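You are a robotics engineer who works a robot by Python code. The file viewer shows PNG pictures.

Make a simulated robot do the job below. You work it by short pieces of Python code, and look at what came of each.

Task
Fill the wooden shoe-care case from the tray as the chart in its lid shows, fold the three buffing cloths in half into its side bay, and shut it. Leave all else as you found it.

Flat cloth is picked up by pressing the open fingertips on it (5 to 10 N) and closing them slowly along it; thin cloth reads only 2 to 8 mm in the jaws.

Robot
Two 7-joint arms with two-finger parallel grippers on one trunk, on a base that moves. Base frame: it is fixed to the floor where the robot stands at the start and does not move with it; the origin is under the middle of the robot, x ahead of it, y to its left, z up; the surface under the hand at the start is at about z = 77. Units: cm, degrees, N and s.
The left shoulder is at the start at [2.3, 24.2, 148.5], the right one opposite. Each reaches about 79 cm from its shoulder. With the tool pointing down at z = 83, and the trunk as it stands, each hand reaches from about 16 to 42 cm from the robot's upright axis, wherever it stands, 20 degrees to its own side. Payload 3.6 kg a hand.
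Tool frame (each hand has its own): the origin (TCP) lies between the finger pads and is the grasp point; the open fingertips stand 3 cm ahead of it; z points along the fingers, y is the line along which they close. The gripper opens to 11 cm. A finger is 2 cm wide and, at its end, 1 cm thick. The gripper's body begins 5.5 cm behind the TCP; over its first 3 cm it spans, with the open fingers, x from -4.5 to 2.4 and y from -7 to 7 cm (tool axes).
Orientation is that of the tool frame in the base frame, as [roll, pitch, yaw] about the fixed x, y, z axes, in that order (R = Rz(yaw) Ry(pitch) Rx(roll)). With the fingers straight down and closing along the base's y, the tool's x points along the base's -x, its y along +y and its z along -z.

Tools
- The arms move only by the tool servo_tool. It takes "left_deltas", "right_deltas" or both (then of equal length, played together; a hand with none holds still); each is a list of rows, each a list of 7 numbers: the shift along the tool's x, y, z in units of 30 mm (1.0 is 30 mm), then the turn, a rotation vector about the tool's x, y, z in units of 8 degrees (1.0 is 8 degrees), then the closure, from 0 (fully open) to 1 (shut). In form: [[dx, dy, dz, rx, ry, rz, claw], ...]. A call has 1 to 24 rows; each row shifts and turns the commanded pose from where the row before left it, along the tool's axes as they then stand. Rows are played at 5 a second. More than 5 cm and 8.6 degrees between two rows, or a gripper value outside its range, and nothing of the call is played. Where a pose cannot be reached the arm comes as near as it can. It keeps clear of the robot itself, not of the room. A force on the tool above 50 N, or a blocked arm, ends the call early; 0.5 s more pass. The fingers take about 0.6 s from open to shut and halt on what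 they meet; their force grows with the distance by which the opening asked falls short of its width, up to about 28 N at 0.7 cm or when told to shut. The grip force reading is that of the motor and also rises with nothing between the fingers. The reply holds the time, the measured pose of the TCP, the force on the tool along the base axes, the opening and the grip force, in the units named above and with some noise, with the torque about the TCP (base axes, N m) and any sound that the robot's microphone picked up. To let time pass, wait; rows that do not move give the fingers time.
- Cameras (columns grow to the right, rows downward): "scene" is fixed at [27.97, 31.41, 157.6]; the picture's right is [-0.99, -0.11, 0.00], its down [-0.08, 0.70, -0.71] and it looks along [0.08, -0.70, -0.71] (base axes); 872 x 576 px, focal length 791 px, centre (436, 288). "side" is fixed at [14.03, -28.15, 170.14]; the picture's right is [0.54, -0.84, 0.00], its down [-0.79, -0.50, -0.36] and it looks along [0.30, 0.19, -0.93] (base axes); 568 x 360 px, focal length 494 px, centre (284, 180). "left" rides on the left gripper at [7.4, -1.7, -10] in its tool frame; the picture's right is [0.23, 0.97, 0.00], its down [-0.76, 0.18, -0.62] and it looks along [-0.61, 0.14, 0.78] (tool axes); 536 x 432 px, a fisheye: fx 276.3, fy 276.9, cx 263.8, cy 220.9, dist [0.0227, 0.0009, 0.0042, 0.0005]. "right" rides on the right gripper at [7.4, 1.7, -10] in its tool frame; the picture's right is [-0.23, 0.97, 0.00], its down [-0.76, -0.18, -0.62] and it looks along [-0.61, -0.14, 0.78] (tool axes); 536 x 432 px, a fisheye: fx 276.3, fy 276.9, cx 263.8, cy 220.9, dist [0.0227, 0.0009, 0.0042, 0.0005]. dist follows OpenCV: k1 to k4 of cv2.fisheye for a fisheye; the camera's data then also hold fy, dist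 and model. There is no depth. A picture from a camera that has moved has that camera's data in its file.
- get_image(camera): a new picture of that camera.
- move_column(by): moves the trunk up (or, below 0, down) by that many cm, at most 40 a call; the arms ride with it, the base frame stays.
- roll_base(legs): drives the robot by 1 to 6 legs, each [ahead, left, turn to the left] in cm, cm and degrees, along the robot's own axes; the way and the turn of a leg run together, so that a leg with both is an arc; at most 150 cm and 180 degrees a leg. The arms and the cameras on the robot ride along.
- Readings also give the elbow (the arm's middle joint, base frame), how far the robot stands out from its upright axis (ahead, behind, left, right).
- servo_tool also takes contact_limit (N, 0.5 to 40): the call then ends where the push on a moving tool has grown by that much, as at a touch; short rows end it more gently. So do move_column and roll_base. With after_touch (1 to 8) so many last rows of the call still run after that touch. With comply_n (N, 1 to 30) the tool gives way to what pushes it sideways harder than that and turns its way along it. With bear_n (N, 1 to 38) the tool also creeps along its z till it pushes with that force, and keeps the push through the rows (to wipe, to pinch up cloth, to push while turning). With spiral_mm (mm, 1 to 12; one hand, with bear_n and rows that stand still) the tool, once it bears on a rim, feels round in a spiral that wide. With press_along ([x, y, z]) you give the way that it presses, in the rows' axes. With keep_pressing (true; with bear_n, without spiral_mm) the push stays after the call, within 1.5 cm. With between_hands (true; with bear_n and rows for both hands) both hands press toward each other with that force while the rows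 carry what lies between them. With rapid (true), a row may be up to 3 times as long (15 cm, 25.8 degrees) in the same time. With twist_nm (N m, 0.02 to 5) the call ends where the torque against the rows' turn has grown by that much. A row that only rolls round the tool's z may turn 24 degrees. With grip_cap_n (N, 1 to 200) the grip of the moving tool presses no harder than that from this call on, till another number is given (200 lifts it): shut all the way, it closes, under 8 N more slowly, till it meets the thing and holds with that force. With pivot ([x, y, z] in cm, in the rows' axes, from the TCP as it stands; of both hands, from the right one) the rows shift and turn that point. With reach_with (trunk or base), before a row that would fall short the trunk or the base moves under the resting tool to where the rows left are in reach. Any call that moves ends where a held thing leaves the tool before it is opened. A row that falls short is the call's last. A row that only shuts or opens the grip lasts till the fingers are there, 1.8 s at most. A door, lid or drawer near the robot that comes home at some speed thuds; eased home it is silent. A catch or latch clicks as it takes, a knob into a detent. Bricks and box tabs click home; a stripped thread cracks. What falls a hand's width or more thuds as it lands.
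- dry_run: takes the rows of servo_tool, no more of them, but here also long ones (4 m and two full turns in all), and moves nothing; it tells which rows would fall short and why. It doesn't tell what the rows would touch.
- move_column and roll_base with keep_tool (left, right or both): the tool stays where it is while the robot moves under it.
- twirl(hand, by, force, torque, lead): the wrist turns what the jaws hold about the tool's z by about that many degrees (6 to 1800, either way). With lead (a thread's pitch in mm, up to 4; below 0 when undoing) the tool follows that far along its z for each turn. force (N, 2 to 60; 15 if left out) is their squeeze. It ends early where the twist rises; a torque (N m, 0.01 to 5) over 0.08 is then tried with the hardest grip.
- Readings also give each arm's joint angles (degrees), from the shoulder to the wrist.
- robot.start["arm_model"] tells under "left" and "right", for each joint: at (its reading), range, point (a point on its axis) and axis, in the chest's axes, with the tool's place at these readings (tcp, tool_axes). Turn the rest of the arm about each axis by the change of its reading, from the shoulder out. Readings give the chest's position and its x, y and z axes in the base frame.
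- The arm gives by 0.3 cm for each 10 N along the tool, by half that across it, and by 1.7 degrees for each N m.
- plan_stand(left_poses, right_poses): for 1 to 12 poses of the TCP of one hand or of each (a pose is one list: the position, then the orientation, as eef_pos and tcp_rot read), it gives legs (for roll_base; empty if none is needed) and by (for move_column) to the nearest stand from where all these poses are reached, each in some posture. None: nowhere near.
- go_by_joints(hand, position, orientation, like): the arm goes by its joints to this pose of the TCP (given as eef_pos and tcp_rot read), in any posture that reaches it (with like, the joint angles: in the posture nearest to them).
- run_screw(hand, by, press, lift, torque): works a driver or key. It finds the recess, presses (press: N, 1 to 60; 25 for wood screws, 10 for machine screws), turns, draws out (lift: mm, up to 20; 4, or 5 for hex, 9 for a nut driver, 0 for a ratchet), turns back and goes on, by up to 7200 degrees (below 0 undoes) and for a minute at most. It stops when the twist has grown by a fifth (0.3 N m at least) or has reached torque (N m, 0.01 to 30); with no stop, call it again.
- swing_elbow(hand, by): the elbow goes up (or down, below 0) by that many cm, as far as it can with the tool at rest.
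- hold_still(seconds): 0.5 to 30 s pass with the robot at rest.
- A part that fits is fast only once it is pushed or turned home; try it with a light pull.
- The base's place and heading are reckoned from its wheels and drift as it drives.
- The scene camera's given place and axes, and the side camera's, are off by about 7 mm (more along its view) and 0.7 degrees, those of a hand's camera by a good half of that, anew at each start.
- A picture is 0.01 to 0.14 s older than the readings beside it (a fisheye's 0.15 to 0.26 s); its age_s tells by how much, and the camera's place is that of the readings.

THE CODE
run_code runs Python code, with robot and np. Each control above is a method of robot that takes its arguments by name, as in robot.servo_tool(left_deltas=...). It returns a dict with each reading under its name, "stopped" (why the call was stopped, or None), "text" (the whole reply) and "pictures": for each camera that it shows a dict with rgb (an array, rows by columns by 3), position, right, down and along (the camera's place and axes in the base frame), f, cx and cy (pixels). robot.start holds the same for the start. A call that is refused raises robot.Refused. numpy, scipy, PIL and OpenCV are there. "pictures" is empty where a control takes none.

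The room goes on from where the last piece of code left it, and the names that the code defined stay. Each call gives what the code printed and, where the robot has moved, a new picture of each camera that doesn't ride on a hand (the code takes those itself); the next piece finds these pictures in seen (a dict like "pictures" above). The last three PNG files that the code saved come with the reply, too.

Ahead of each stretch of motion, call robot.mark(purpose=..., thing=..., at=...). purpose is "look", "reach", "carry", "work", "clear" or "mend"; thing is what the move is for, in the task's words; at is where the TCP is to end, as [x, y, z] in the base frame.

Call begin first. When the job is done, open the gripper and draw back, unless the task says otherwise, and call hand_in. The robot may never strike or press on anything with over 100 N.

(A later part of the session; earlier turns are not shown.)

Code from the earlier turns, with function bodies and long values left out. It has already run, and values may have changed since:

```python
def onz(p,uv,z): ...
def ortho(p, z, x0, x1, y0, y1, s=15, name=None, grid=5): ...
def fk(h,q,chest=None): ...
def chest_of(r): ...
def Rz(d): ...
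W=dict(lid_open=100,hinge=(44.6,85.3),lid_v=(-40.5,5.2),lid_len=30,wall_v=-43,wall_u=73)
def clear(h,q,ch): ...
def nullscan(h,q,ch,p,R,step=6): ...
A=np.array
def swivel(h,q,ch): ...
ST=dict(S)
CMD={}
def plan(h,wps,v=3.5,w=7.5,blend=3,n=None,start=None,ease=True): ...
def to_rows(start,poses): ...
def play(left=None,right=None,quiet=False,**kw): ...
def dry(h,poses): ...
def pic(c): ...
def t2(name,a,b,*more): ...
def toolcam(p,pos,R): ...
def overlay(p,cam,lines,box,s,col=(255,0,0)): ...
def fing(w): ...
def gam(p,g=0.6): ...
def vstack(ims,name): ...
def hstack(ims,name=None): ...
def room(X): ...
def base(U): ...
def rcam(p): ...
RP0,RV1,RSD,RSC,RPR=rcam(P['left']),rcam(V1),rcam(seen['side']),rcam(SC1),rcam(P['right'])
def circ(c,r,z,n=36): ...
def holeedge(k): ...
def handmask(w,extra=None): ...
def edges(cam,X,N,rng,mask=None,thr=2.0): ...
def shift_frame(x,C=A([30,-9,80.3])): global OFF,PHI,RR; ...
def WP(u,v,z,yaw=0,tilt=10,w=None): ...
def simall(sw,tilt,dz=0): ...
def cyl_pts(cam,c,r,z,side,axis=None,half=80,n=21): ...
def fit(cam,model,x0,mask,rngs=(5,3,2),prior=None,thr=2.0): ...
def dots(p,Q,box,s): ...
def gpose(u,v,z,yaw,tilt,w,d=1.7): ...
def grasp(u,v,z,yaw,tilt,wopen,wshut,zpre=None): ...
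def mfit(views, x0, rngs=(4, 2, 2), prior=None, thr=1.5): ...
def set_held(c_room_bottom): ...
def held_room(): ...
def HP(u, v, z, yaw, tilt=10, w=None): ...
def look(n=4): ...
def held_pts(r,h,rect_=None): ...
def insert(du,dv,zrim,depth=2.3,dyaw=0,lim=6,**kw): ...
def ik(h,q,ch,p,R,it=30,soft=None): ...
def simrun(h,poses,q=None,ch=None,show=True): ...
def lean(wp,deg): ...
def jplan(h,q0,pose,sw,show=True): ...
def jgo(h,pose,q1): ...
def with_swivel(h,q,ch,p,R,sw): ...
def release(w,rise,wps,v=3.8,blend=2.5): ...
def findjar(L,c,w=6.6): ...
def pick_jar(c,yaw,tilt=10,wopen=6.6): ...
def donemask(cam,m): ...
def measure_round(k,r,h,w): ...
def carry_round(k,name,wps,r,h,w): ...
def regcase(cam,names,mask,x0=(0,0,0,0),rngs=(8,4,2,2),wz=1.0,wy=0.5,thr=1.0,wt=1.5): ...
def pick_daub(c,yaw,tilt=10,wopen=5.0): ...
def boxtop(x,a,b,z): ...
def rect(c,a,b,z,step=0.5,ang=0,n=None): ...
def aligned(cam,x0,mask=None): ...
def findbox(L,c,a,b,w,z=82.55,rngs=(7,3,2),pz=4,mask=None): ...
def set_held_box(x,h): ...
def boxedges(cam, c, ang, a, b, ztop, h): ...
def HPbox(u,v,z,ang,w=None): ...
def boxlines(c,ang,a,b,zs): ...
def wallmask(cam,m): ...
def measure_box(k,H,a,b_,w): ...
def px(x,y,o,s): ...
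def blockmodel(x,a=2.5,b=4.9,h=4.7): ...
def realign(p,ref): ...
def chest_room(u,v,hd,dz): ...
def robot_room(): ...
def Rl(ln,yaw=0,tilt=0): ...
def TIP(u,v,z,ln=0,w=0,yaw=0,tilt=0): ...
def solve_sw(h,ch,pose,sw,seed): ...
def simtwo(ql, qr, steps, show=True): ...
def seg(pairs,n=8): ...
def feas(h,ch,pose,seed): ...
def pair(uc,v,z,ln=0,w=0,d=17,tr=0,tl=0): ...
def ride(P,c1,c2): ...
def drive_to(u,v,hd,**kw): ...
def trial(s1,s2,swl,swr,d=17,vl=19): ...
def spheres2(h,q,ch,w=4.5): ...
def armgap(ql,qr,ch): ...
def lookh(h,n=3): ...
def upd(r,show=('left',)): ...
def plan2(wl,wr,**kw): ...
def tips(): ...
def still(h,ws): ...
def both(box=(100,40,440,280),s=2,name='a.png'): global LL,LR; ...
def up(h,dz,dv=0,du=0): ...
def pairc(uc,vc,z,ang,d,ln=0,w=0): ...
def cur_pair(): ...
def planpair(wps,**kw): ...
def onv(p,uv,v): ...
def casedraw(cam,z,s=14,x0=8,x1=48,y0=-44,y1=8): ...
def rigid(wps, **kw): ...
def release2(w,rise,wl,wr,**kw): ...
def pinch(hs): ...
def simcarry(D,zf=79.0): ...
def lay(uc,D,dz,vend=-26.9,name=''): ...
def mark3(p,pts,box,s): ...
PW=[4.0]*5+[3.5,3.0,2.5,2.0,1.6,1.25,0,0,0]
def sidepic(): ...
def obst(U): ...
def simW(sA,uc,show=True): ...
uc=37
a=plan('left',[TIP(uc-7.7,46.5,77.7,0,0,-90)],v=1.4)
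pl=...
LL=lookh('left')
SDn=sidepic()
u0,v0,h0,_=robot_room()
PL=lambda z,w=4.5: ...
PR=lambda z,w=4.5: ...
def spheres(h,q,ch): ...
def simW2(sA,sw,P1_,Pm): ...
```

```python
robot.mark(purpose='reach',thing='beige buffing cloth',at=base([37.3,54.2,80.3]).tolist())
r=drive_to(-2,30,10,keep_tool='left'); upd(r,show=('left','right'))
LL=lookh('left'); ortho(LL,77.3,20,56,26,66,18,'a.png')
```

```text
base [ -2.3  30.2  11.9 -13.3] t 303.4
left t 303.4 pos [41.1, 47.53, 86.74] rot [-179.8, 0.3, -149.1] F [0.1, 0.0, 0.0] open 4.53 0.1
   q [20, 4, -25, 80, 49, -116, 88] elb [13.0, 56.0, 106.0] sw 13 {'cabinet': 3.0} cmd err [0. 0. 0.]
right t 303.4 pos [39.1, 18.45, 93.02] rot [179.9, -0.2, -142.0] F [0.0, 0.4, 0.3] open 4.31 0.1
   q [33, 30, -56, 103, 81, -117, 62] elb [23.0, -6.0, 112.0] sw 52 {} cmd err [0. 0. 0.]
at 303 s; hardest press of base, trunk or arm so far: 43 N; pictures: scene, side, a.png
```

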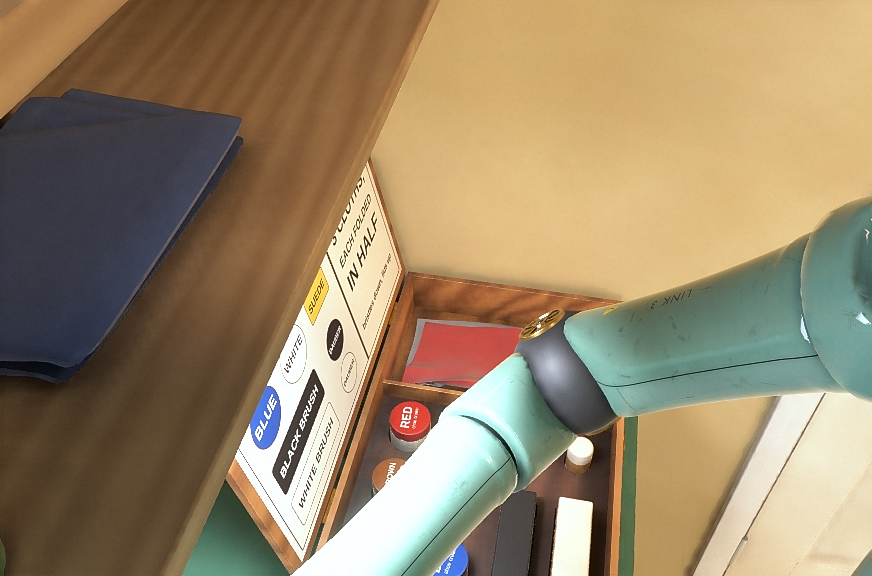

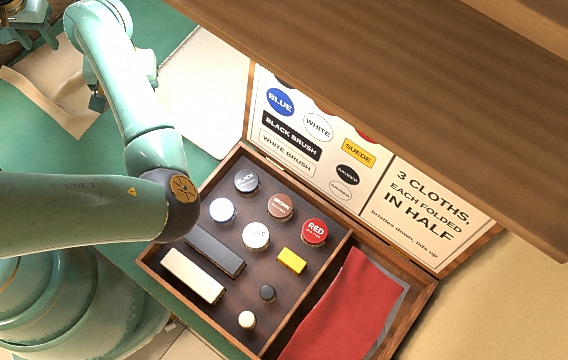

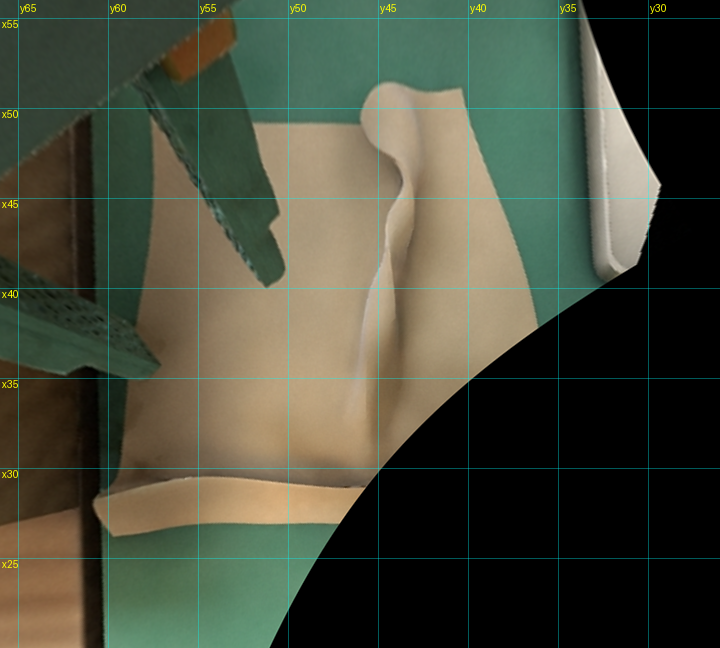

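```python
import inspect
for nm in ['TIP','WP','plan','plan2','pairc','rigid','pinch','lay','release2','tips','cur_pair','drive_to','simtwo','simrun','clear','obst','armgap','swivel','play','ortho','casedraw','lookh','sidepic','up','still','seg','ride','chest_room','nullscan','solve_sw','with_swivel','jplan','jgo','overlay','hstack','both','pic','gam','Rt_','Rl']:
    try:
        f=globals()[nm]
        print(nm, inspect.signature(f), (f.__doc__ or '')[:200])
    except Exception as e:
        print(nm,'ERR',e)
print(robot_room())
print(ST.keys())
print(W)
print(PW)
```

```text
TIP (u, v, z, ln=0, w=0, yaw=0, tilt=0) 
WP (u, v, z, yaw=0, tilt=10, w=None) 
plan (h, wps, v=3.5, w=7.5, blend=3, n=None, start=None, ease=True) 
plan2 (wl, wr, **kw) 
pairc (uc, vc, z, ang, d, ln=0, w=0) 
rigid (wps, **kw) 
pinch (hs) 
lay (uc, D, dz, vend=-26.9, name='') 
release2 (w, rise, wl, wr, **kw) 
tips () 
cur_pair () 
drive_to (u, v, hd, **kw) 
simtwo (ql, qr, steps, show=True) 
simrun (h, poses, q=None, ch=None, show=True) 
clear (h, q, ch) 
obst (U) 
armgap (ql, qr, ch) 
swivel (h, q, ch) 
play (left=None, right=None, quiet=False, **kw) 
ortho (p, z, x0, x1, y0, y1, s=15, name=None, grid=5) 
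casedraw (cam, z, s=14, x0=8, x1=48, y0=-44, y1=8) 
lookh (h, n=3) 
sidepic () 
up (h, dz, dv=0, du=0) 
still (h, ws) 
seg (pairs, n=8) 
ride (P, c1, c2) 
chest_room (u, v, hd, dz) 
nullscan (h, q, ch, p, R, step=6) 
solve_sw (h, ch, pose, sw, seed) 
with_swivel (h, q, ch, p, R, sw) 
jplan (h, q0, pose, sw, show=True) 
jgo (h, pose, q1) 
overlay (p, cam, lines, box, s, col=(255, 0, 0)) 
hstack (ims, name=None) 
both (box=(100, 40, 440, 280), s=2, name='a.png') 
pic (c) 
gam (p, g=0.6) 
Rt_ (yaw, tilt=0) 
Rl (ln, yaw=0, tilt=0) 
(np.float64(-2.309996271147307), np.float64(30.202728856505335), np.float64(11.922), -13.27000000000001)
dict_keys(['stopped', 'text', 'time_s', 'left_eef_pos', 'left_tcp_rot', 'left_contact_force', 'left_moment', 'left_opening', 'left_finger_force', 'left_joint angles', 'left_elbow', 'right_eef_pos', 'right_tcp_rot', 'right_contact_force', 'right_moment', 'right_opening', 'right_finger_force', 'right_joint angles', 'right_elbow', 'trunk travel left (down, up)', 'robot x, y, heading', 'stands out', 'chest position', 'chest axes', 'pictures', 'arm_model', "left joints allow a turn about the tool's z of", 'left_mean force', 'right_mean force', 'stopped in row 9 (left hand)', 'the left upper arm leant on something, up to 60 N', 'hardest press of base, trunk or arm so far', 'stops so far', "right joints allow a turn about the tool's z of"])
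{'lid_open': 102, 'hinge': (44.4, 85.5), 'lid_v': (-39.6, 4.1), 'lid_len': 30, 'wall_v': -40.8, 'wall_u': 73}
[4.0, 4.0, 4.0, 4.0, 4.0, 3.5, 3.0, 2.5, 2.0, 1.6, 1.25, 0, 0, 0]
at 303 s; hardest press of base, trunk or arm so far: 43 N; pictures: none, as the robot has not moved
```

```python
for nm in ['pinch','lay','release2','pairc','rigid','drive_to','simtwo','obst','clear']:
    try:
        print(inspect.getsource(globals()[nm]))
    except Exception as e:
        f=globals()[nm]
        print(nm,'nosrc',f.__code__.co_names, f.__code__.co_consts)
sp=sidepic()
print(type(sp), sp.keys() if hasattr(sp,'keys') else '')
from PIL import Image
sc=robot.get_image(camera='scene')['pictures']['scene']
Image.fromarray(sc['rgb']).save('scene.png')
Image.fromarray(sp['rgb']).resize((1136,720)).save('side.png')
LL=lookh('left'); LR=lookh('right')
hstack([Image.fromarray(LL['rgb']),Image.fromarray(LR['rgb'])],'hands.png')
```

```text
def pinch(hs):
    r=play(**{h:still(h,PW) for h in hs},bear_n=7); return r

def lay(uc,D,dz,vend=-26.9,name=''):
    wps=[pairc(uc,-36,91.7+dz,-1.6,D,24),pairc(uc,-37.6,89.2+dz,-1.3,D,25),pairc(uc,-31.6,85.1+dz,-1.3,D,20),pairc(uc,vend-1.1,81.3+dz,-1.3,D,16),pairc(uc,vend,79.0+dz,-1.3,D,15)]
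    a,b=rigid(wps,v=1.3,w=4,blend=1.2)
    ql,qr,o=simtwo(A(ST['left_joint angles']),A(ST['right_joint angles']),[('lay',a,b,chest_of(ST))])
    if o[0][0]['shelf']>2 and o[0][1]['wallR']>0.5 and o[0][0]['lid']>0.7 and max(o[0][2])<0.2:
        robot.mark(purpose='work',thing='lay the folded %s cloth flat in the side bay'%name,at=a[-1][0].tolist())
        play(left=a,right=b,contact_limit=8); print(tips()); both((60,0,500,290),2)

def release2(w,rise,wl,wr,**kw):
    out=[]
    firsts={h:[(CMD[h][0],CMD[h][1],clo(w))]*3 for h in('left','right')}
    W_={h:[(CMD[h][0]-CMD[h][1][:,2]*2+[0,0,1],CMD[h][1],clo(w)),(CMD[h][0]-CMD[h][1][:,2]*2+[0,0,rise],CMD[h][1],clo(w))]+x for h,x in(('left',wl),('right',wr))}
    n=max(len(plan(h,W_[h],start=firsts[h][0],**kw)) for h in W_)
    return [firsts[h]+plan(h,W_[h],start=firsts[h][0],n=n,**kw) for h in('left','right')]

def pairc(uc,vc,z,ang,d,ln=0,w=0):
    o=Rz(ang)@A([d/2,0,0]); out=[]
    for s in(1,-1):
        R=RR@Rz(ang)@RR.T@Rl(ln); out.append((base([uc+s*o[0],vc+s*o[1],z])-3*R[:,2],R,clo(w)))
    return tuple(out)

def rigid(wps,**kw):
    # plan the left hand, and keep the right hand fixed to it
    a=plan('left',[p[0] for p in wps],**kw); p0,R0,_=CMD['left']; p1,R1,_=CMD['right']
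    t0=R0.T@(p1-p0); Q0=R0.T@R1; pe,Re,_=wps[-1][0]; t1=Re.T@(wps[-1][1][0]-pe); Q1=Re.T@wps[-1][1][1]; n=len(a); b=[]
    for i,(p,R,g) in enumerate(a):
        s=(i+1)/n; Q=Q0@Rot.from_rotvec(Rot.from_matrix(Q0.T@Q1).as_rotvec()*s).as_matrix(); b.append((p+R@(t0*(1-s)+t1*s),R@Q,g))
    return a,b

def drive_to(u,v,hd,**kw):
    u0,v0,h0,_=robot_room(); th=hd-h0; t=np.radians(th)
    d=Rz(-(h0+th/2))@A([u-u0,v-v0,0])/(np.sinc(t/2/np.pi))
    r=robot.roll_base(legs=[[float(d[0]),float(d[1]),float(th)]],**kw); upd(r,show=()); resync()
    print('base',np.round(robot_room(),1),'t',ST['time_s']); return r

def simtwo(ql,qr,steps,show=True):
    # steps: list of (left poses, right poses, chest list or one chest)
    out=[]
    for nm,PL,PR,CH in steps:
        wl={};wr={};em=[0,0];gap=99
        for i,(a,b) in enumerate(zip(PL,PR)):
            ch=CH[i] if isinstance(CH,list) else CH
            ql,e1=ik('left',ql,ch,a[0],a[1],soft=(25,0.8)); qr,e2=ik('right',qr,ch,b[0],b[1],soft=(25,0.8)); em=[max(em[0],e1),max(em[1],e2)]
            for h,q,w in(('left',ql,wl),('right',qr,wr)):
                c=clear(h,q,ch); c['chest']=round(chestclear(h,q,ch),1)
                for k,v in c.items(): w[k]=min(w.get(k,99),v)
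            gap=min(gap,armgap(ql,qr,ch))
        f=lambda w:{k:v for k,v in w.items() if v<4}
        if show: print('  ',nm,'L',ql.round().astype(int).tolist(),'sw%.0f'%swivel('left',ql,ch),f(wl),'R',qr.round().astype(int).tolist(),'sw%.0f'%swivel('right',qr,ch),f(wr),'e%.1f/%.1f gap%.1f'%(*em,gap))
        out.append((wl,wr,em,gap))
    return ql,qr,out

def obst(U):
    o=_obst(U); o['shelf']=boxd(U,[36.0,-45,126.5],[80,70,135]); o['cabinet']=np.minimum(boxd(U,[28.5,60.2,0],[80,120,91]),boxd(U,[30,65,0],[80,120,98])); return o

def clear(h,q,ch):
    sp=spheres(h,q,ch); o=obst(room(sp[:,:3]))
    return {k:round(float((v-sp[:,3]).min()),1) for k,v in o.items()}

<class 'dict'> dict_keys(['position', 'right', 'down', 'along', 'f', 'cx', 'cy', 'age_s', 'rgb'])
at 303 s; hardest press of base, trunk or arm so far: 43 N; pictures: scene.png, side.png, hands.png
```

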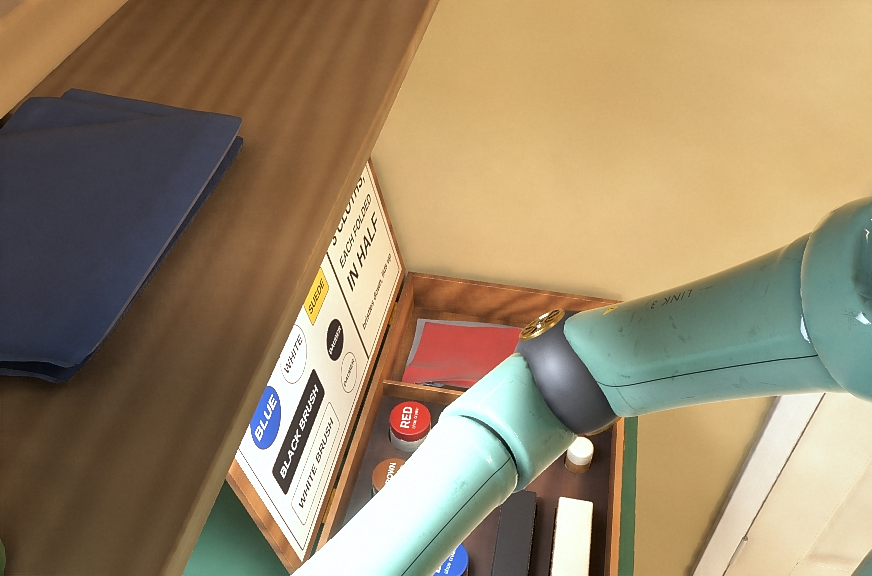

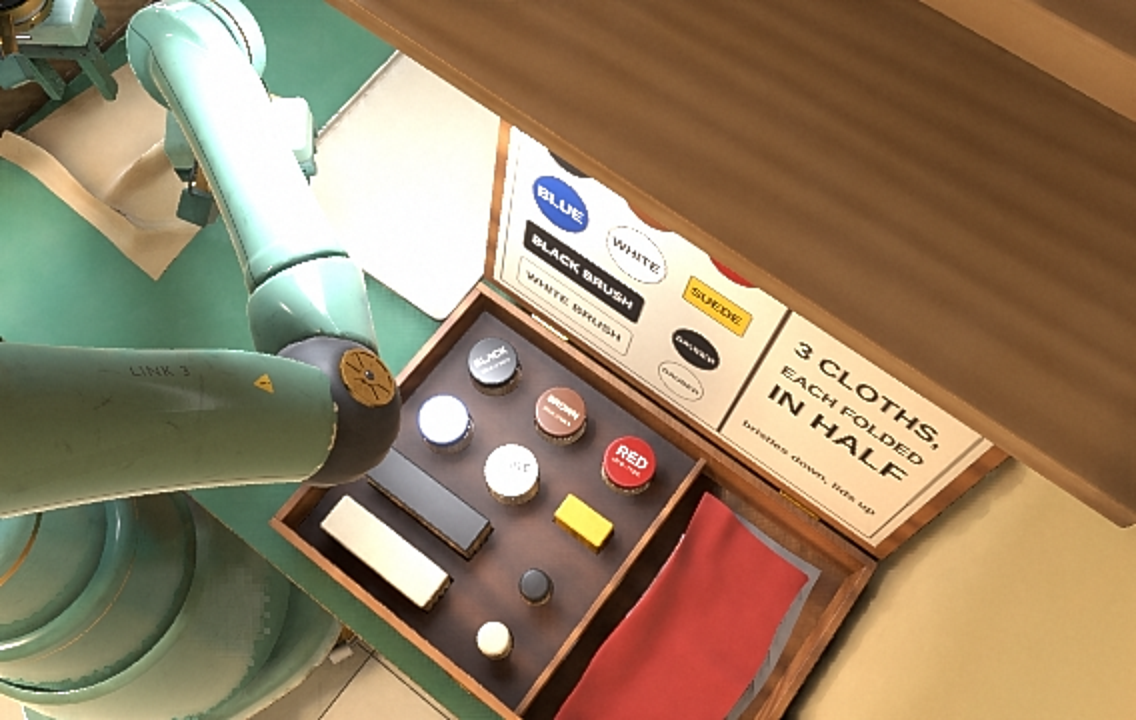

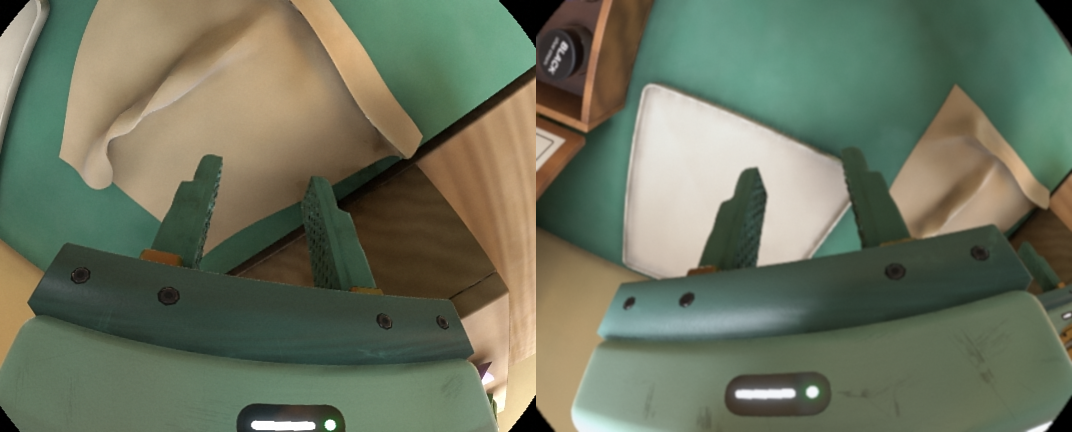

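```python
o1=ortho(LL,77.4,18,58,26,68,s=18,name='o1.png')
o2=ortho(LR,77.4,18,58,26,68,s=18,name='o2.png')
```

```text
at 303 s; hardest press of base, trunk or arm so far: 43 N; pictures: o1.png, o2.png
```

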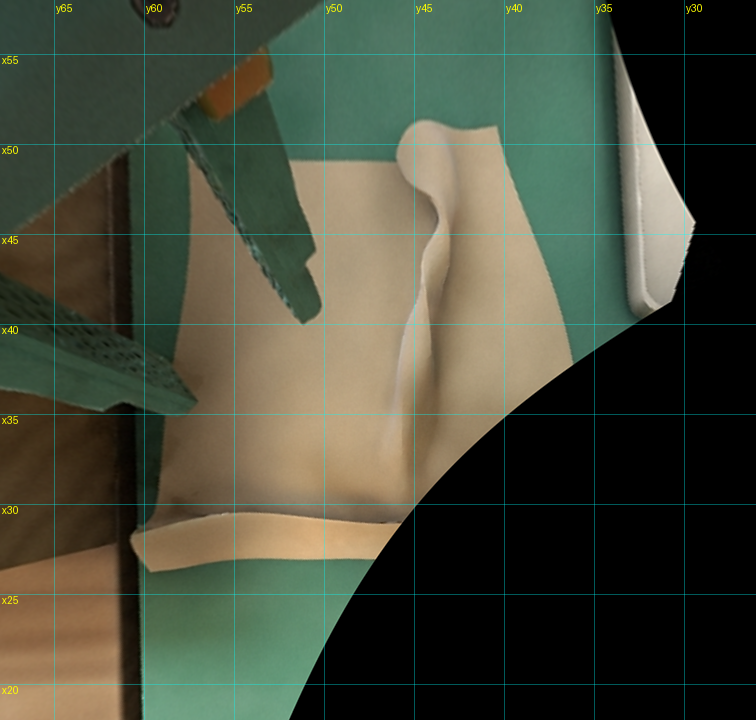

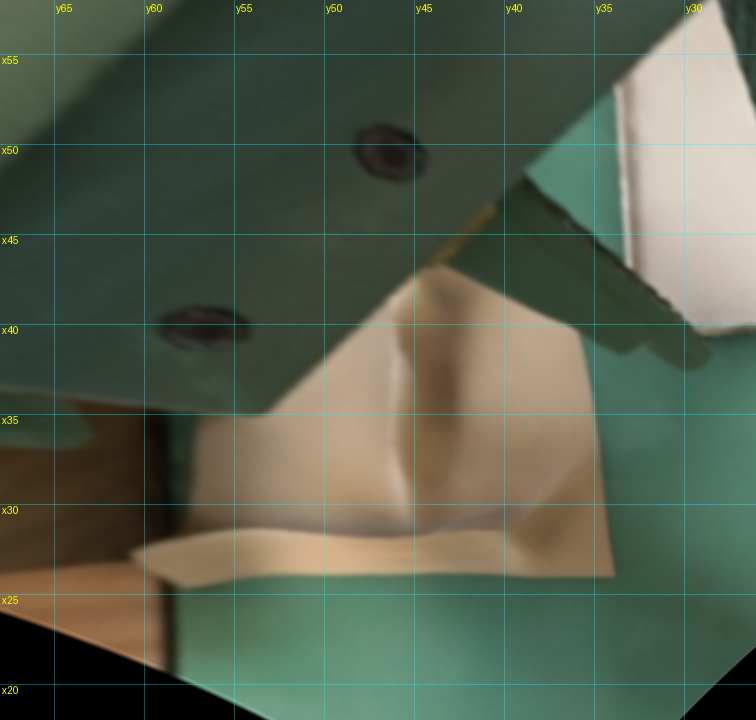

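```python
PL=lambda z,w=4.5: TIP(36.5,55.4,z,0,w,86)
PR=lambda z,w=4.5: TIP(38.6,38.7,z,0,w,98)
print(tips())
a,b=plan2([PL(81)],[TIP(38.6,36.5,85.5,0,4.5,85),PR(81)],v=2.5,w=7,blend=3)
ql=A(ST['left_joint angles'],float); qr=A(ST['right_joint angles'],float); ch=chest_of(ST)
q1,q2,o=simtwo(ql,qr,[('hover',a,b,ch)])
print(len(a),o)
print('elb',room(fk('left',q1,ch)[2][3]).round(1),room(fk('right',q2,ch)[2][3]).round(1))
```

```text
[array([36.45, 52.11, 83.74]), array([37.33, 22.97, 90.02])]
   hover L [19, 0, -14, 74, 39, -109, 123] sw5 {'cabinet': -0.0, 'chest': 3.5} R [42, -1, -69, 56, 65, -92, -5] sw46 {} e0.0/0.0 gap1.4
10 [({'shelf': 14.9, 'lid': 40.9, 'wallR': 84.0, 'wallB': 29.3, 'case': 39.5, 'table': 12.1, 'cabinet': -0.0, 'chest': 3.5}, {'shelf': 8.9, 'lid': 14.7, 'wallR': 32.2, 'wallB': 27.2, 'case': 18.5, 'table': 12.1, 'cabinet': 16.6, 'chest': 5.0}, [np.float64(0.019940123730199273), np.float64(0.001789113374455014)], 1.408256083412739)]
elb [  7.7  56.2 106. ] [ 25.6  14.4 111.8]
at 303 s; hardest press of base, trunk or arm so far: 43 N; pictures: none, as the robot has not moved
```

```python
robot.mark(purpose='reach',thing='beige buffing cloth, both ends of its midline',at=a[-1][0].tolist())
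r=play(left=a,right=b,contact_limit=None) if False else play(left=a,right=b)
print(tips())
LL=lookh('left'); LR=lookh('right')
hstack([Image.fromarray(LL['rgb']),Image.fromarray(LR['rgb'])],'hands.png')
o1=ortho(LL,77.4,20,56,30,66,s=18)
o2=ortho(LR,77.4,20,56,26,62,s=18)
hstack([o1,o2],'o1.png')
```

```text
left t 305.8 pos [41.52, 50.77, 83.97] rot [180.0, -0.2, -99.5] F [0.0, -0.2, 0.0] open 4.53 0.1
   q [18, -1, -13, 74, 38, -109, 122] elb [13.0, 54.0, 106.0] sw 4 {'cabinet': 0.0} cmd err [ 0.02 -0.03 -0.03]
right t 305.8 pos [41.94, 33.91, 84.02] rot [179.9, -0.3, -87.7] F [-0.2, 0.3, 0.1] open 4.31 0.0
   q [42, -1, -69, 57, 65, -92, -5] elb [26.0, 11.0, 112.0] sw 46 {} cmd err [ 0.02 -0.07  0.02]
[array([36.52, 55.36, 80.97]), array([38.62, 38.62, 81.02])]
at 306 s; hardest press of base, trunk or arm so far: 43 N; pictures: scene, side, hands.png, o1.png
```

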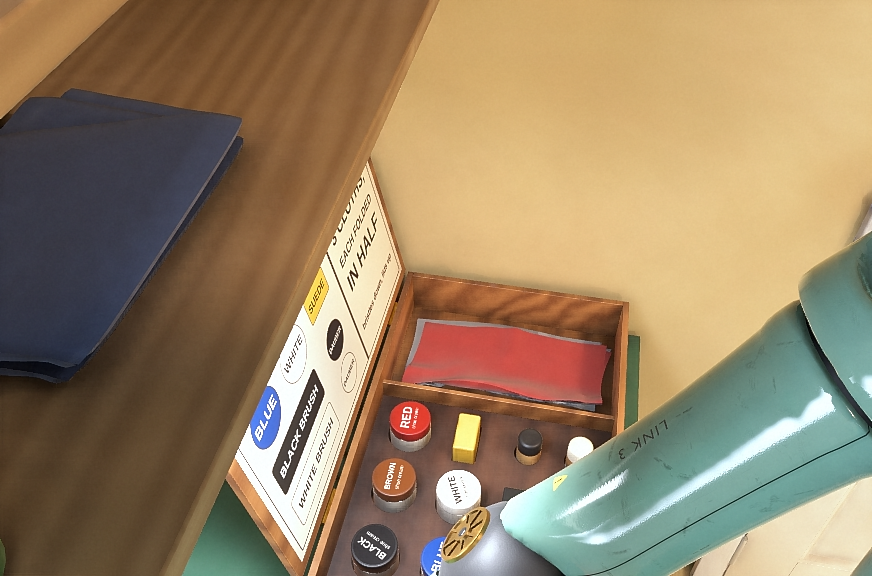

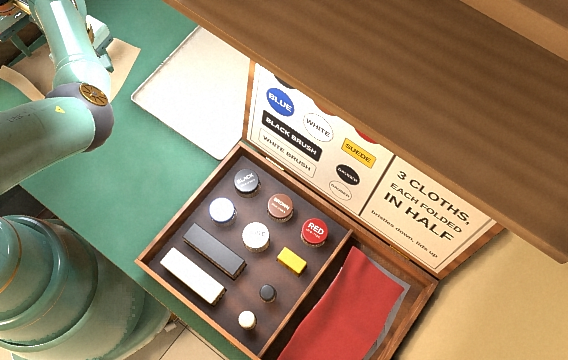

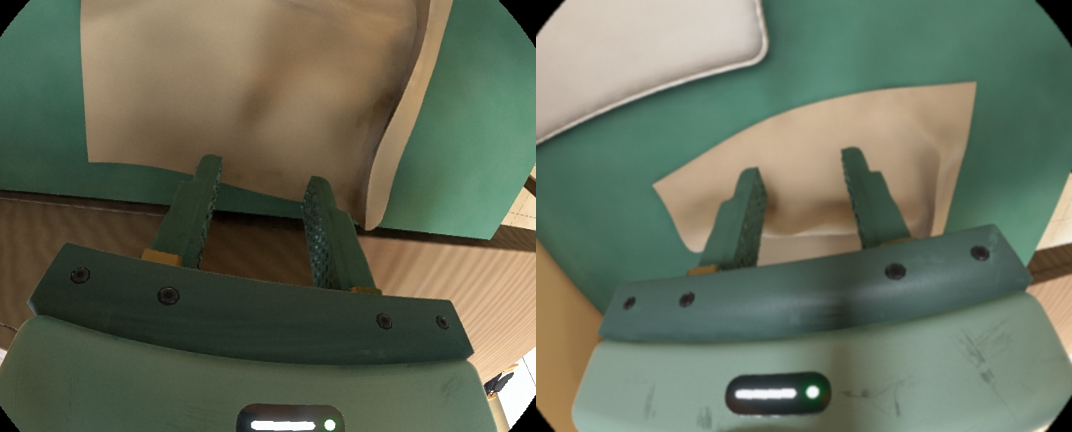

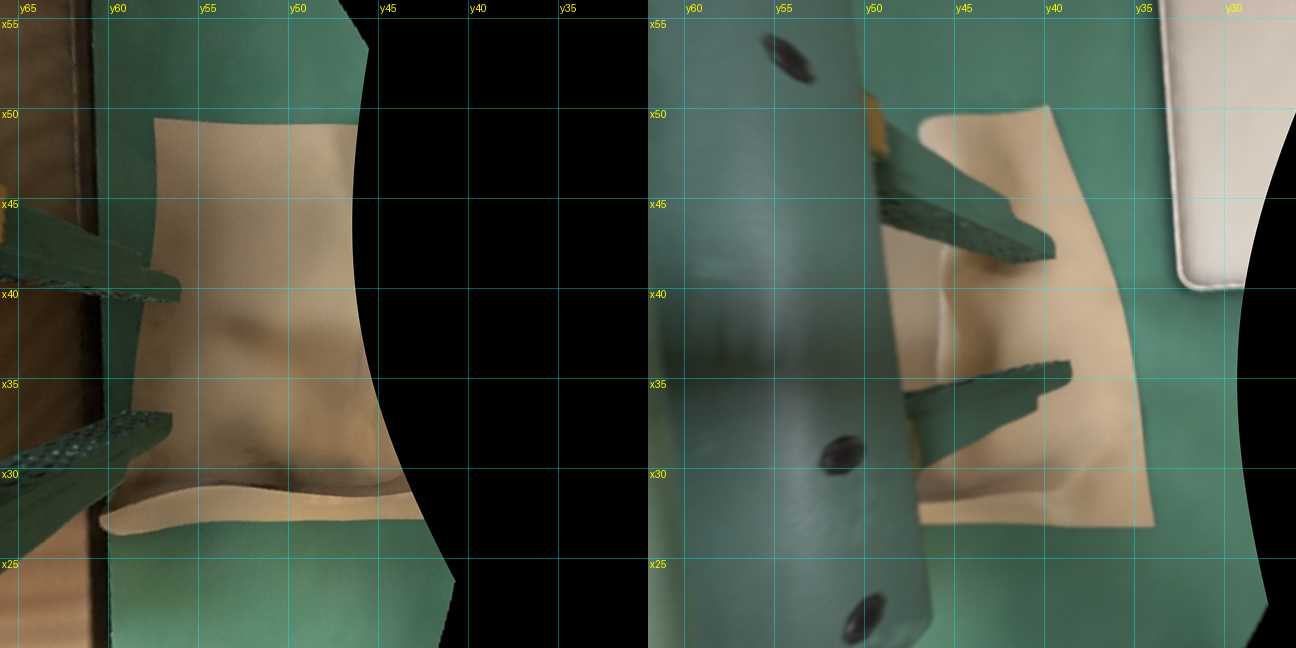

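```python
ql=A(ST['left_joint angles'],float); qr=A(ST['right_joint angles'],float); ch=chest_of(ST)
PL=lambda z,w=4.5: TIP(36.8,55.4,z,0,w,87)
PR=lambda z,w=4.5: TIP(37.9,38.4,z,0,w,99)
D=19.2
for sw in (5,25,40,50):
    q,e=with_swivel('left',ql,ch,CMD['left'][0],CMD['left'][1],sw)
    print('sw',sw,q.round(),'elb',room(fk('left',q,ch)[2][3]).round(1),clear('left',q,ch))
    s1=seg([(CMD['left'],CMD['right']),(PL(77.3),PR(77.3))],4)
    s2=seg([(PL(77.3,0),PR(77.3,0)),pairc(37,45.8,83,92,18),pairc(36.5,44.5,88,88,D),pairc(30,42,95.5,62,D)],16)
    simtwo(q,qr,[('down',*s1,ch),('lift',*s2,ch)])
```

```text
sw 5 [  19.    0.  -14.   74.   39. -109.  123.] elb [  7.7  56.2 106. ] {'shelf': 17.5, 'lid': 41.5, 'wallR': 85.6, 'wallB': 29.3, 'case': 40.6, 'table': 12.1, 'cabinet': -0.0}
   down L [21, 1, -18, 64, 37, -98, 121] sw9 {'cabinet': -0.1, 'chest': 3.7} R [41, -4, -72, 47, 62, -82, -12] sw48 {} e0.0/0.0 gap1.4
   lift L [23, 6, -27, 102, 87, -161, 153] sw15 {'shelf': 3.1, 'cabinet': 0.1, 'chest': 1.7} R [40, 16, -74, 115, 93, -135, 84] sw48 {} e0.0/0.0 gap1.8
sw 25 [  23.   10.  -30.   74.   52. -106.  133.] elb [  8.4  61.3 107.1] {'shelf': 17.5, 'lid': 41.5, 'wallR': 85.6, 'wallB': 29.3, 'case': 40.6, 'table': 12.1, 'cabinet': -0.0}
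   down L [25, 9, -32, 64, 48, -95, 128] sw26 {'cabinet': -0.1} R [41, -4, -72, 47, 62, -82, -12] sw48 {} e0.0/0.0 gap1.4
   lift L [26, 11, -33, 102, 89, -154, 154] sw23 {'shelf': 3.1, 'cabinet': 0.1} R [40, 16, -74, 115, 93, -135, 84] sw48 {} e0.0/0.0 gap1.8
sw 40 [  28.   17.  -44.   74.   61. -101.  139.] elb [  9.7  64.8 108.7] {'shelf': 17.5, 'lid': 41.5, 'wallR': 85.6, 'wallB': 29.3, 'case': 40.6, 'table': 12.1, 'cabinet': -0.0}
   down L [29, 14, -45, 64, 56, -91, 134] sw40 {'cabinet': -0.1} R [41, -4, -72, 47, 62, -82, -12] sw48 {} e0.0/0.0 gap1.4
   lift L [30, 17, -41, 102, 90, -145, 154] sw34 {'shelf': 3.1, 'cabinet': 0.1} R [40, 16, -74, 115, 93, -135, 84] sw48 {} e0.0/0.0 gap1.8
sw 50 [ 33.  21. -54.  74.  66. -96. 143.] elb [ 10.9  66.8 110.3] {'shelf': 17.5, 'lid': 41.5, 'wallR': 85.6, 'wallB': 29.3, 'case': 40.6, 'table': 12.1, 'cabinet': -0.0}
   down L [33, 18, -55, 64, 62, -87, 137] sw49 {'cabinet': -0.1} R [41, -4, -72, 47, 62, -82, -12] sw48 {} e0.0/0.0 gap1.4
   lift L [36, 23, -50, 102, 91, -135, 154] sw44 {'shelf': 3.1, 'cabinet': 0.1} R [40, 16, -74, 115, 93, -135, 84] sw48 {} e0.0/0.0 gap1.8
at 306 s; hardest press of base, trunk or arm so far: 43 N; pictures: none, as the robot has not moved
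```

```python
robot.mark(purpose='reach',thing='beige buffing cloth, pinch both ends of its midline',at=PL(77.3)[0].tolist())
r=robot.swing_elbow(hand='left',by=3); upd(r,show=('left',))
a,b=plan2([PL(77.7,4.0)],[PR(77.7,4.0)],v=1.3,w=4)
r=play(left=a,right=b,contact_limit=8)
print(tips())
if not r['stopped']:
    r=pinch(['left','right'])
    print(tips())
LL=lookh('left'); LR=lookh('right')
hstack([Image.fromarray(LL['rgb']),Image.fromarray(LR['rgb'])],'hands.png')
```

```text
left t 306.9 pos [41.53, 50.8, 83.94] rot [-179.9, 0.3, -99.5] F [0.1, 0.1, 0.0] open 4.53 0.1
   q [27, 16, -42, 74, 59, -101, 139] elb [16.0, 62.0, 109.0] sw 37 {'cabinet': 0.0} cmd err [ 0.03 -0.   -0.06]
left t 308.7 pos [41.8, 50.73, 80.62] rot [179.9, 0.0, -99.1] F [0.1, -0.1, 0.0] open 4.22 0.0
   q [28, 14, -43, 64, 55, -93, 133] elb [16.0, 61.0, 108.0] sw 37 {'cabinet': 0.0} cmd err [ 0.   -0.04 -0.08]
right t 308.7 pos [41.2, 33.7, 80.68] rot [-179.8, 0.2, -86.6] F [-0.3, 0.4, 0.1] open 4.03 0.0
   q [40, -3, -70, 50, 61, -84, -11] elb [26.0, 12.0, 111.0] sw 46 {} cmd err [ 0.   -0.05 -0.02]
[array([36.8 , 55.36, 77.62]), array([37.92, 38.37, 77.68])]
   left_mean force : [-0.83, -0.09, 5.99]
   right_mean force : [-0.98, -0.14, 5.62]
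left t 312.8 pos [41.87, 50.71, 80.15] rot [-179.8, 0.4, -98.7] F [-0.7, 0.1, 8.6] open 0.22 28.1
   q [28, 13, -43, 63, 54, -91, 133] elb [16.0, 61.0, 109.0] sw 37 {'cabinet': 0.0} cmd err [ 0.07 -0.06 -0.55]
right t 312.8 pos [41.23, 33.79, 79.93] rot [-179.9, 0.0, -86.5] F [-2.0, 0.6, 6.6] open 0.24 27.2
   q [40, -4, -70, 46, 60, -81, -13] elb [26.0, 13.0, 111.0] sw 46 {} cmd err [ 0.03  0.04 -0.77]
[array([36.89, 55.37, 77.15]), array([37.93, 38.45, 76.93])]
at 313 s; hardest press of base, trunk or arm so far: 43 N; pictures: scene, side, hands.png
```

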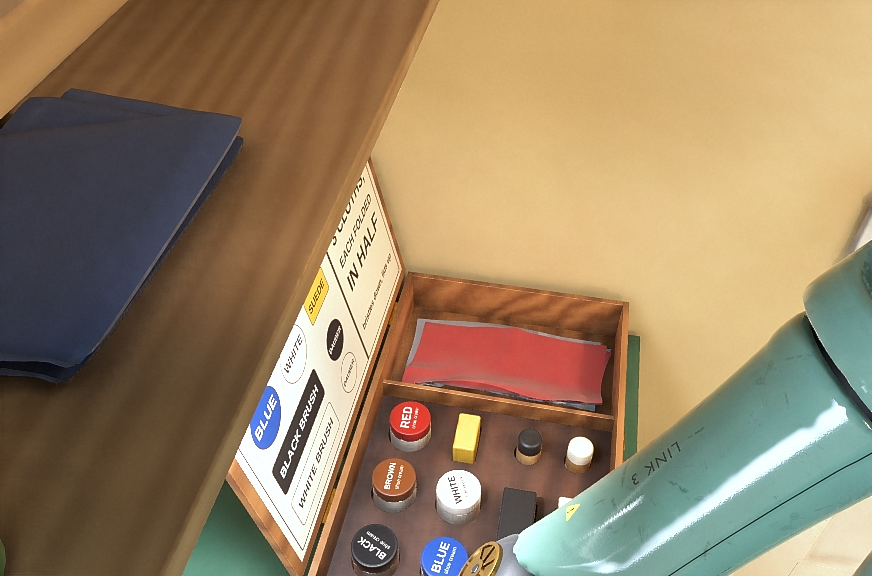

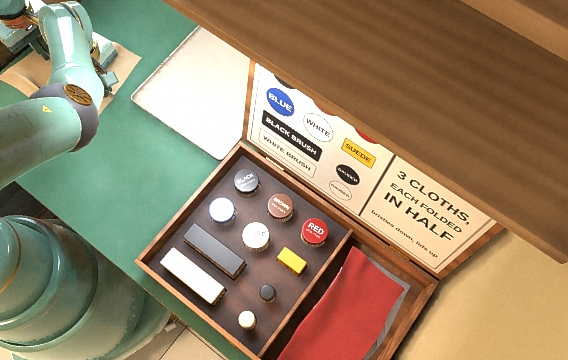

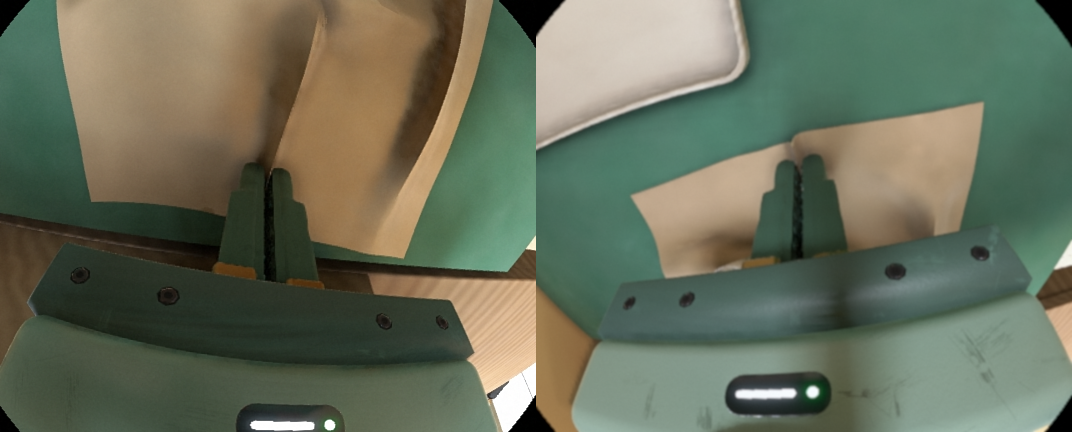

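```python
wps=[pairc(37.2,46.3,80.5,93,17.6),pairc(36.5,44.8,87,89,18.7),pairc(34,43.5,92,79,18.8)]
a,b=plan2([w[0] for w in wps],[w[1] for w in wps],v=1.6,w=4,blend=2)
ql,qr,o=simtwo(A(ST['left_joint angles'],float),A(ST['right_joint angles'],float),[('lift',a,b,chest_of(ST))])
print(len(a))
if o[0][3]>0.8 and o[0][0]['shelf']>2.5 and o[0][1]['shelf']>2.5 and o[0][0]['cabinet']>-0.3:
    robot.mark(purpose='work',thing='beige buffing cloth: lift by its midline so that it folds in half',at=a[-1][0].tolist())
    r=play(left=a,right=b)
    print(tips(),cur_pair())
    LL=lookh('left'); LR=lookh('right')
    hstack([Image.fromarray(gam(LL,0.8)['rgb']),Image.fromarray(gam(LR,0.8)['rgb'])],'hands.png')
```

```text
lift L [26, 14, -34, 95, 76, -136, 154] sw27 {'cabinet': 0.1} R [38, 14, -67, 99, 83, -125, 46] sw45 {} e0.0/0.0 gap1.5
13
left t 315.7 pos [40.6, 48.31, 94.7] rot [179.6, -0.5, -106.6] F [0.2, 0.0, -0.5] open 0.22 29.0
   q [29, 17, -38, 94, 79, -132, 156] elb [16.0, 63.0, 109.0] sw 33 {} cmd err [ 0.07  0.1  -0.3 ]
right t 315.7 pos [35.13, 30.16, 94.8] rot [179.9, 0.0, -106.8] F [0.0, -0.1, 0.5] open 0.24 27.9
   q [38, 14, -66, 99, 82, -126, 45] elb [25.0, 3.0, 111.0] sw 44 {} cmd err [ 0.01 -0.05 -0.2 ]
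[array([35.83, 52.81, 91.7 ]), array([32.22, 34.23, 91.8 ])] (array([34.025, 43.52 , 91.75 ]), np.float64(79.00471324017829), np.float64(18.927453605807628))
at 317 s; hardest press of base, trunk or arm so far: 43 N; pictures: scene, side, hands.png
```

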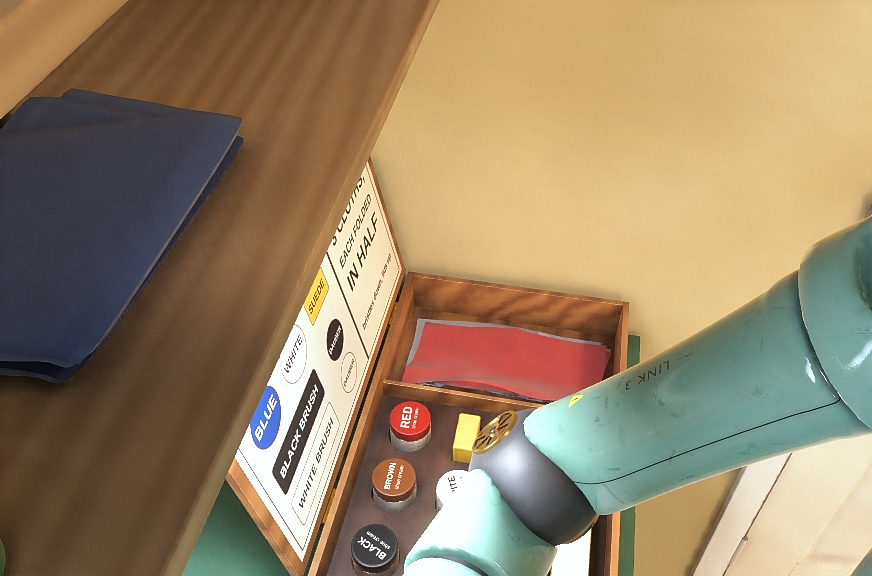

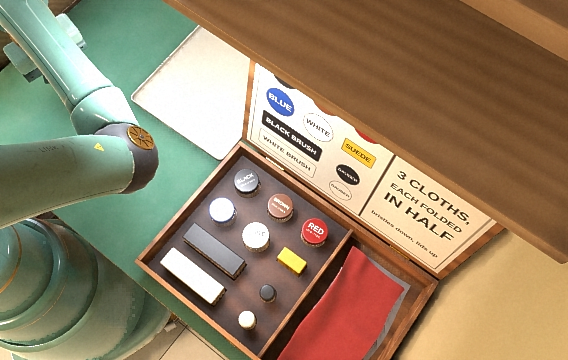

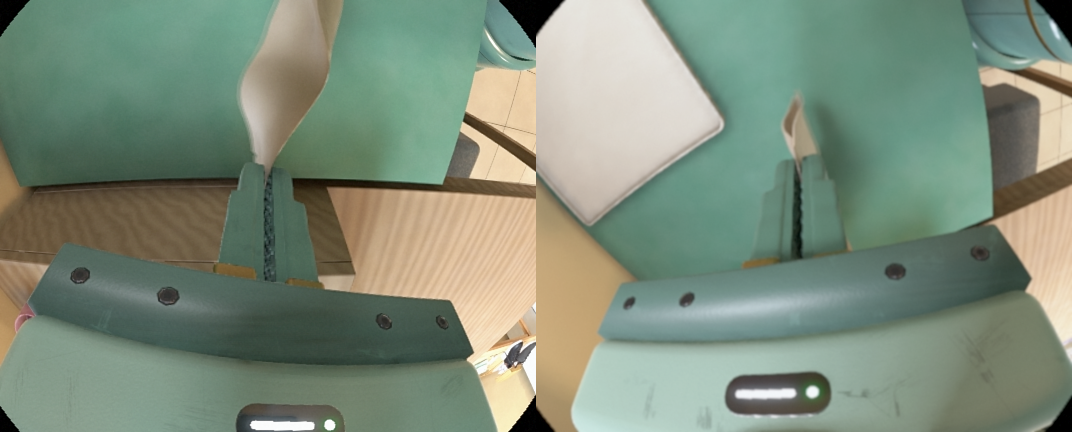

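```python
D=19.7
wps=[pairc(30,42,95.5,62,D)]
a,b=rigid(wps,v=1.8,w=4,blend=2)
ql,qr,o=simtwo(A(ST['left_joint angles'],float),A(ST['right_joint angles'],float),[('carrypose',a,b,chest_of(ST))])
print(len(a))
if o[0][3]>0.8 and o[0][0]['shelf']>2.5 and o[0][1]['shelf']>2.5:
    robot.mark(purpose='carry',thing='folded beige cloth to the side bay',at=a[-1][0].tolist())
    r=play(left=a,right=b)
    print(tips(),cur_pair())
    LL=lookh('left'); LR=lookh('right')
    hstack([Image.fromarray(gam(LL,0.8)['rgb']),Image.fromarray(gam(LR,0.8)['rgb'])],'hands.png')
```

```text
carrypose L [31, 18, -42, 102, 90, -143, 154] sw36 {'shelf': 3.1} R [38, 16, -72, 115, 94, -138, 85] sw46 {} e0.0/0.0 gap3.7
6
left t 318.6 pos [39.19, 46.5, 98.18] rot [179.9, -0.4, -123.9] F [0.2, -0.1, -0.3] open 0.22 27.5
   q [32, 19, -42, 102, 90, -141, 152] elb [17.0, 64.0, 110.0] sw 36 {'shelf': 3.4} cmd err [ 0.03  0.19 -0.32]
right t 318.6 pos [28.23, 29.85, 98.26] rot [179.8, 0.1, -123.9] F [-0.2, 0.4, 0.1] open 0.24 27.7
   q [38, 16, -72, 115, 93, -137, 84] elb [25.0, 2.0, 111.0] sw 46 {} cmd err [ 0.   -0.07 -0.24]
[array([34.62, 50.87, 95.18]), array([25.38, 33.24, 95.26])] (array([30.   , 42.055, 95.22 ]), np.float64(62.34066812783257), np.float64(19.904635138580154))
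at 319 s; hardest press of base, trunk or arm so far: 43 N; pictures: scene, side, hands.png
```

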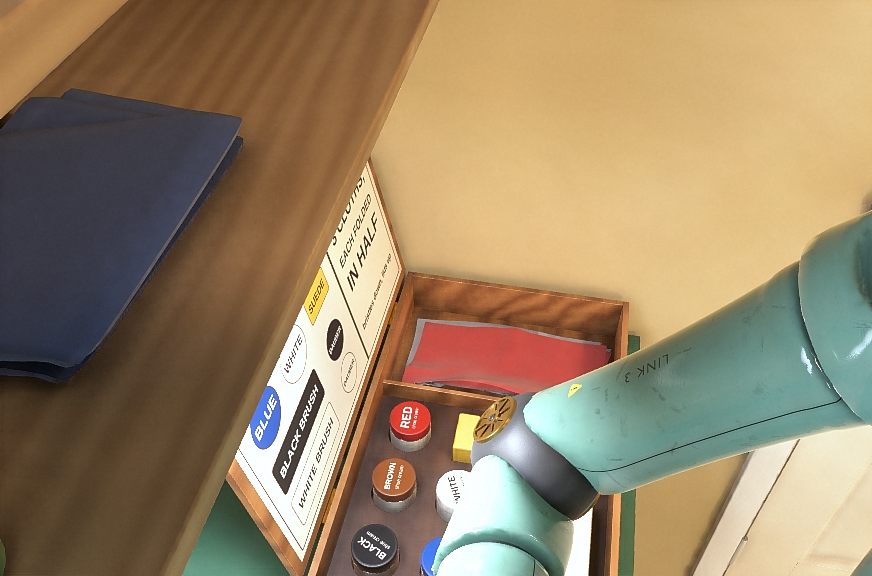

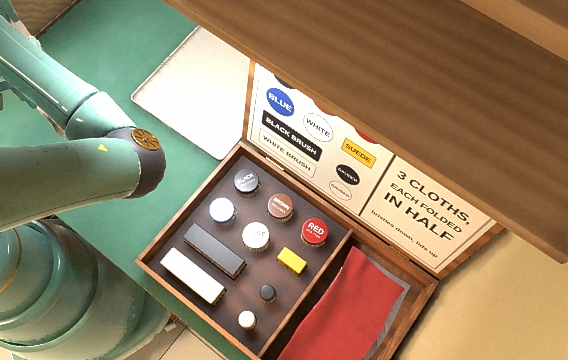

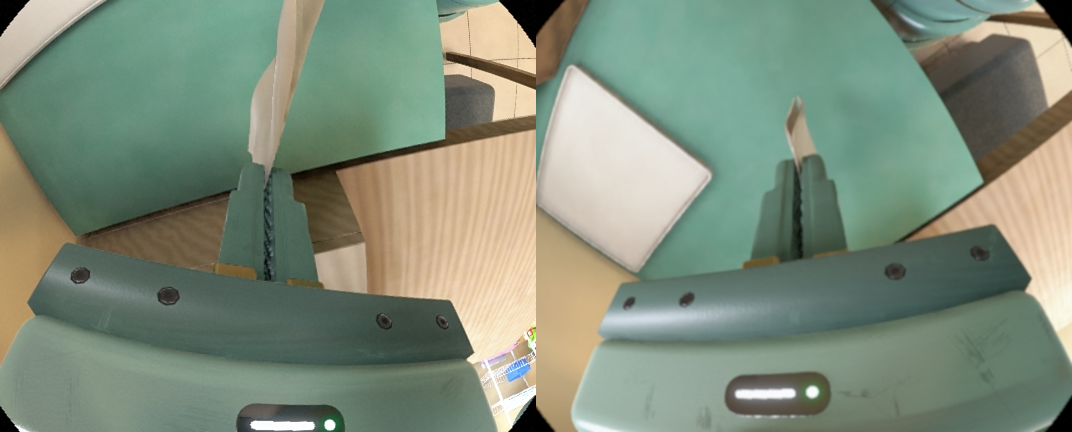

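```python
def arc(p0,p1,n=20):
    u0,v0,h0=p0[:3]; u,v,hd=p1; th=hd-h0; t=np.radians(th)
    d=Rz(-(h0+th/2))@A([u-u0,v-v0,0])/(np.sinc(t/2/np.pi)); out=[]
    for s in np.linspace(0,1,n):
        e=Rz(h0+th*s/2)@d*s*np.sinc(t*s/2/np.pi); out.append((u0+e[0],v0+e[1],h0+th*s))
    return out
ql=A(ST['left_joint angles'],float); qr=A(ST['right_joint angles'],float); dz=robot_room()[3]
c0=chest_room(*robot_room()); print(c0[0].round(1),A(chest_of(ST)[0]).round(1))
for p in arc(robot_room(),(-2.8,8,-54),12):
    ch=chest_room(*p,dz); cl=clear('left',ql,ch); cr=clear('right',qr,ch)
    P=ride((CMD['left'],CMD['right']),c0,ch)
    print(np.round(p,1),{k:v for k,v in cl.items() if v<7},{k:v for k,v in cr.items() if v<7},[room(x[0]+3*x[1][:,2]).round(1).tolist() for x in P])
print(ST['stands out'])
```

```text
[  2.2  29.8 135.2] [  1.9  29.7 135.2]
[-2.3 30.2 11.9] {'shelf': 4.0} {} [[34.6, 50.7, 95.5], [25.4, 33.3, 95.5]]
[-1.3 28.3  5.9] {'shelf': 3.9} {} [[37.6, 44.9, 95.5], [26.6, 28.5, 95.5]]
[-0.5 26.4 -0.1] {'shelf': 3.9} {} [[39.9, 38.7, 95.5], [27.3, 23.6, 95.5]]
[ 0.2 24.3 -6.1] {'shelf': 3.9} {'shelf': 6.8} [[41.6, 32.4, 95.5], [27.4, 18.7, 95.5]]
[  0.5  22.2 -12. ] {'shelf': 3.9} {} [[42.6, 25.9, 95.5], [27.1, 13.8, 95.5]]
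[  0.7  20.1 -18. ] {'shelf': 3.9} {} [[43.0, 19.4, 95.5], [26.3, 9.0, 95.5]]
[  0.7  18.  -24. ] {'shelf': 3.9, 'lid': 3.8} {} [[42.6, 12.9, 95.5], [24.9, 4.2, 95.5]]
[  0.4  15.8 -30. ] {'shelf': 3.9, 'lid': 2.4} {} [[41.6, 6.4, 95.5], [23.1, -0.4, 95.5]]
[ -0.1  13.8 -36. ] {'shelf': 3.9, 'lid': 3.2} {} [[39.9, 0.1, 95.5], [20.8, -4.7, 95.5]]
[ -0.8  11.8 -42. ] {'shelf': 3.9, 'lid': 5.5} {} [[37.5, -6.0, 95.5], [18.0, -8.8, 95.5]]
[ -1.7   9.8 -48. ] {'shelf': 3.7} {} [[34.5, -11.9, 95.5], [14.9, -12.6, 95.5]]
[ -2.8   8.  -54. ] {'shelf': 3.9} {'wallR': 6.2} [[31.0, -17.4, 95.5], [11.3, -16.0, 95.5]]
[46.0, 32.0, 39.0, 37.0]
at 319 s; hardest press of base, trunk or arm so far: 43 N; pictures: none, as the robot has not moved
```

```python
robot.mark(purpose='carry',thing='folded beige cloth to the side bay',at=(base([31,-17.4,98.5])).tolist())
r=drive_to(-2.8,8,-54)
print(r['stopped'],tips(),cur_pair(),ST['left_opening'],ST['right_opening'],ST['left_contact_force'],ST['right_contact_force'])
LL=lookh('left'); LR=lookh('right')
hstack([Image.fromarray(gam(LL,0.8)['rgb']),Image.fromarray(gam(LR,0.8)['rgb'])],'hands.png')
hstack([casedraw(LL,85),casedraw(LR,85)],'o1.png')
```

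```text
base [ -3.1   8.7 -58.5 -13.2] t 321.9
None [array([ 28.98, -18.95,  95.2 ]), array([  9.28, -16.37,  95.23])] (array([ 19.13 , -17.66 ,  95.215]), np.float64(-7.461246930116946), np.float64(19.86822588959568)) 0.22 0.24 [-0.3, -0.4, -0.2] [0.2, 0.1, 0.0]
at 323 s; hardest press of base, trunk or arm so far: 43 N; pictures: scene, side, hands.png, o1.png
```

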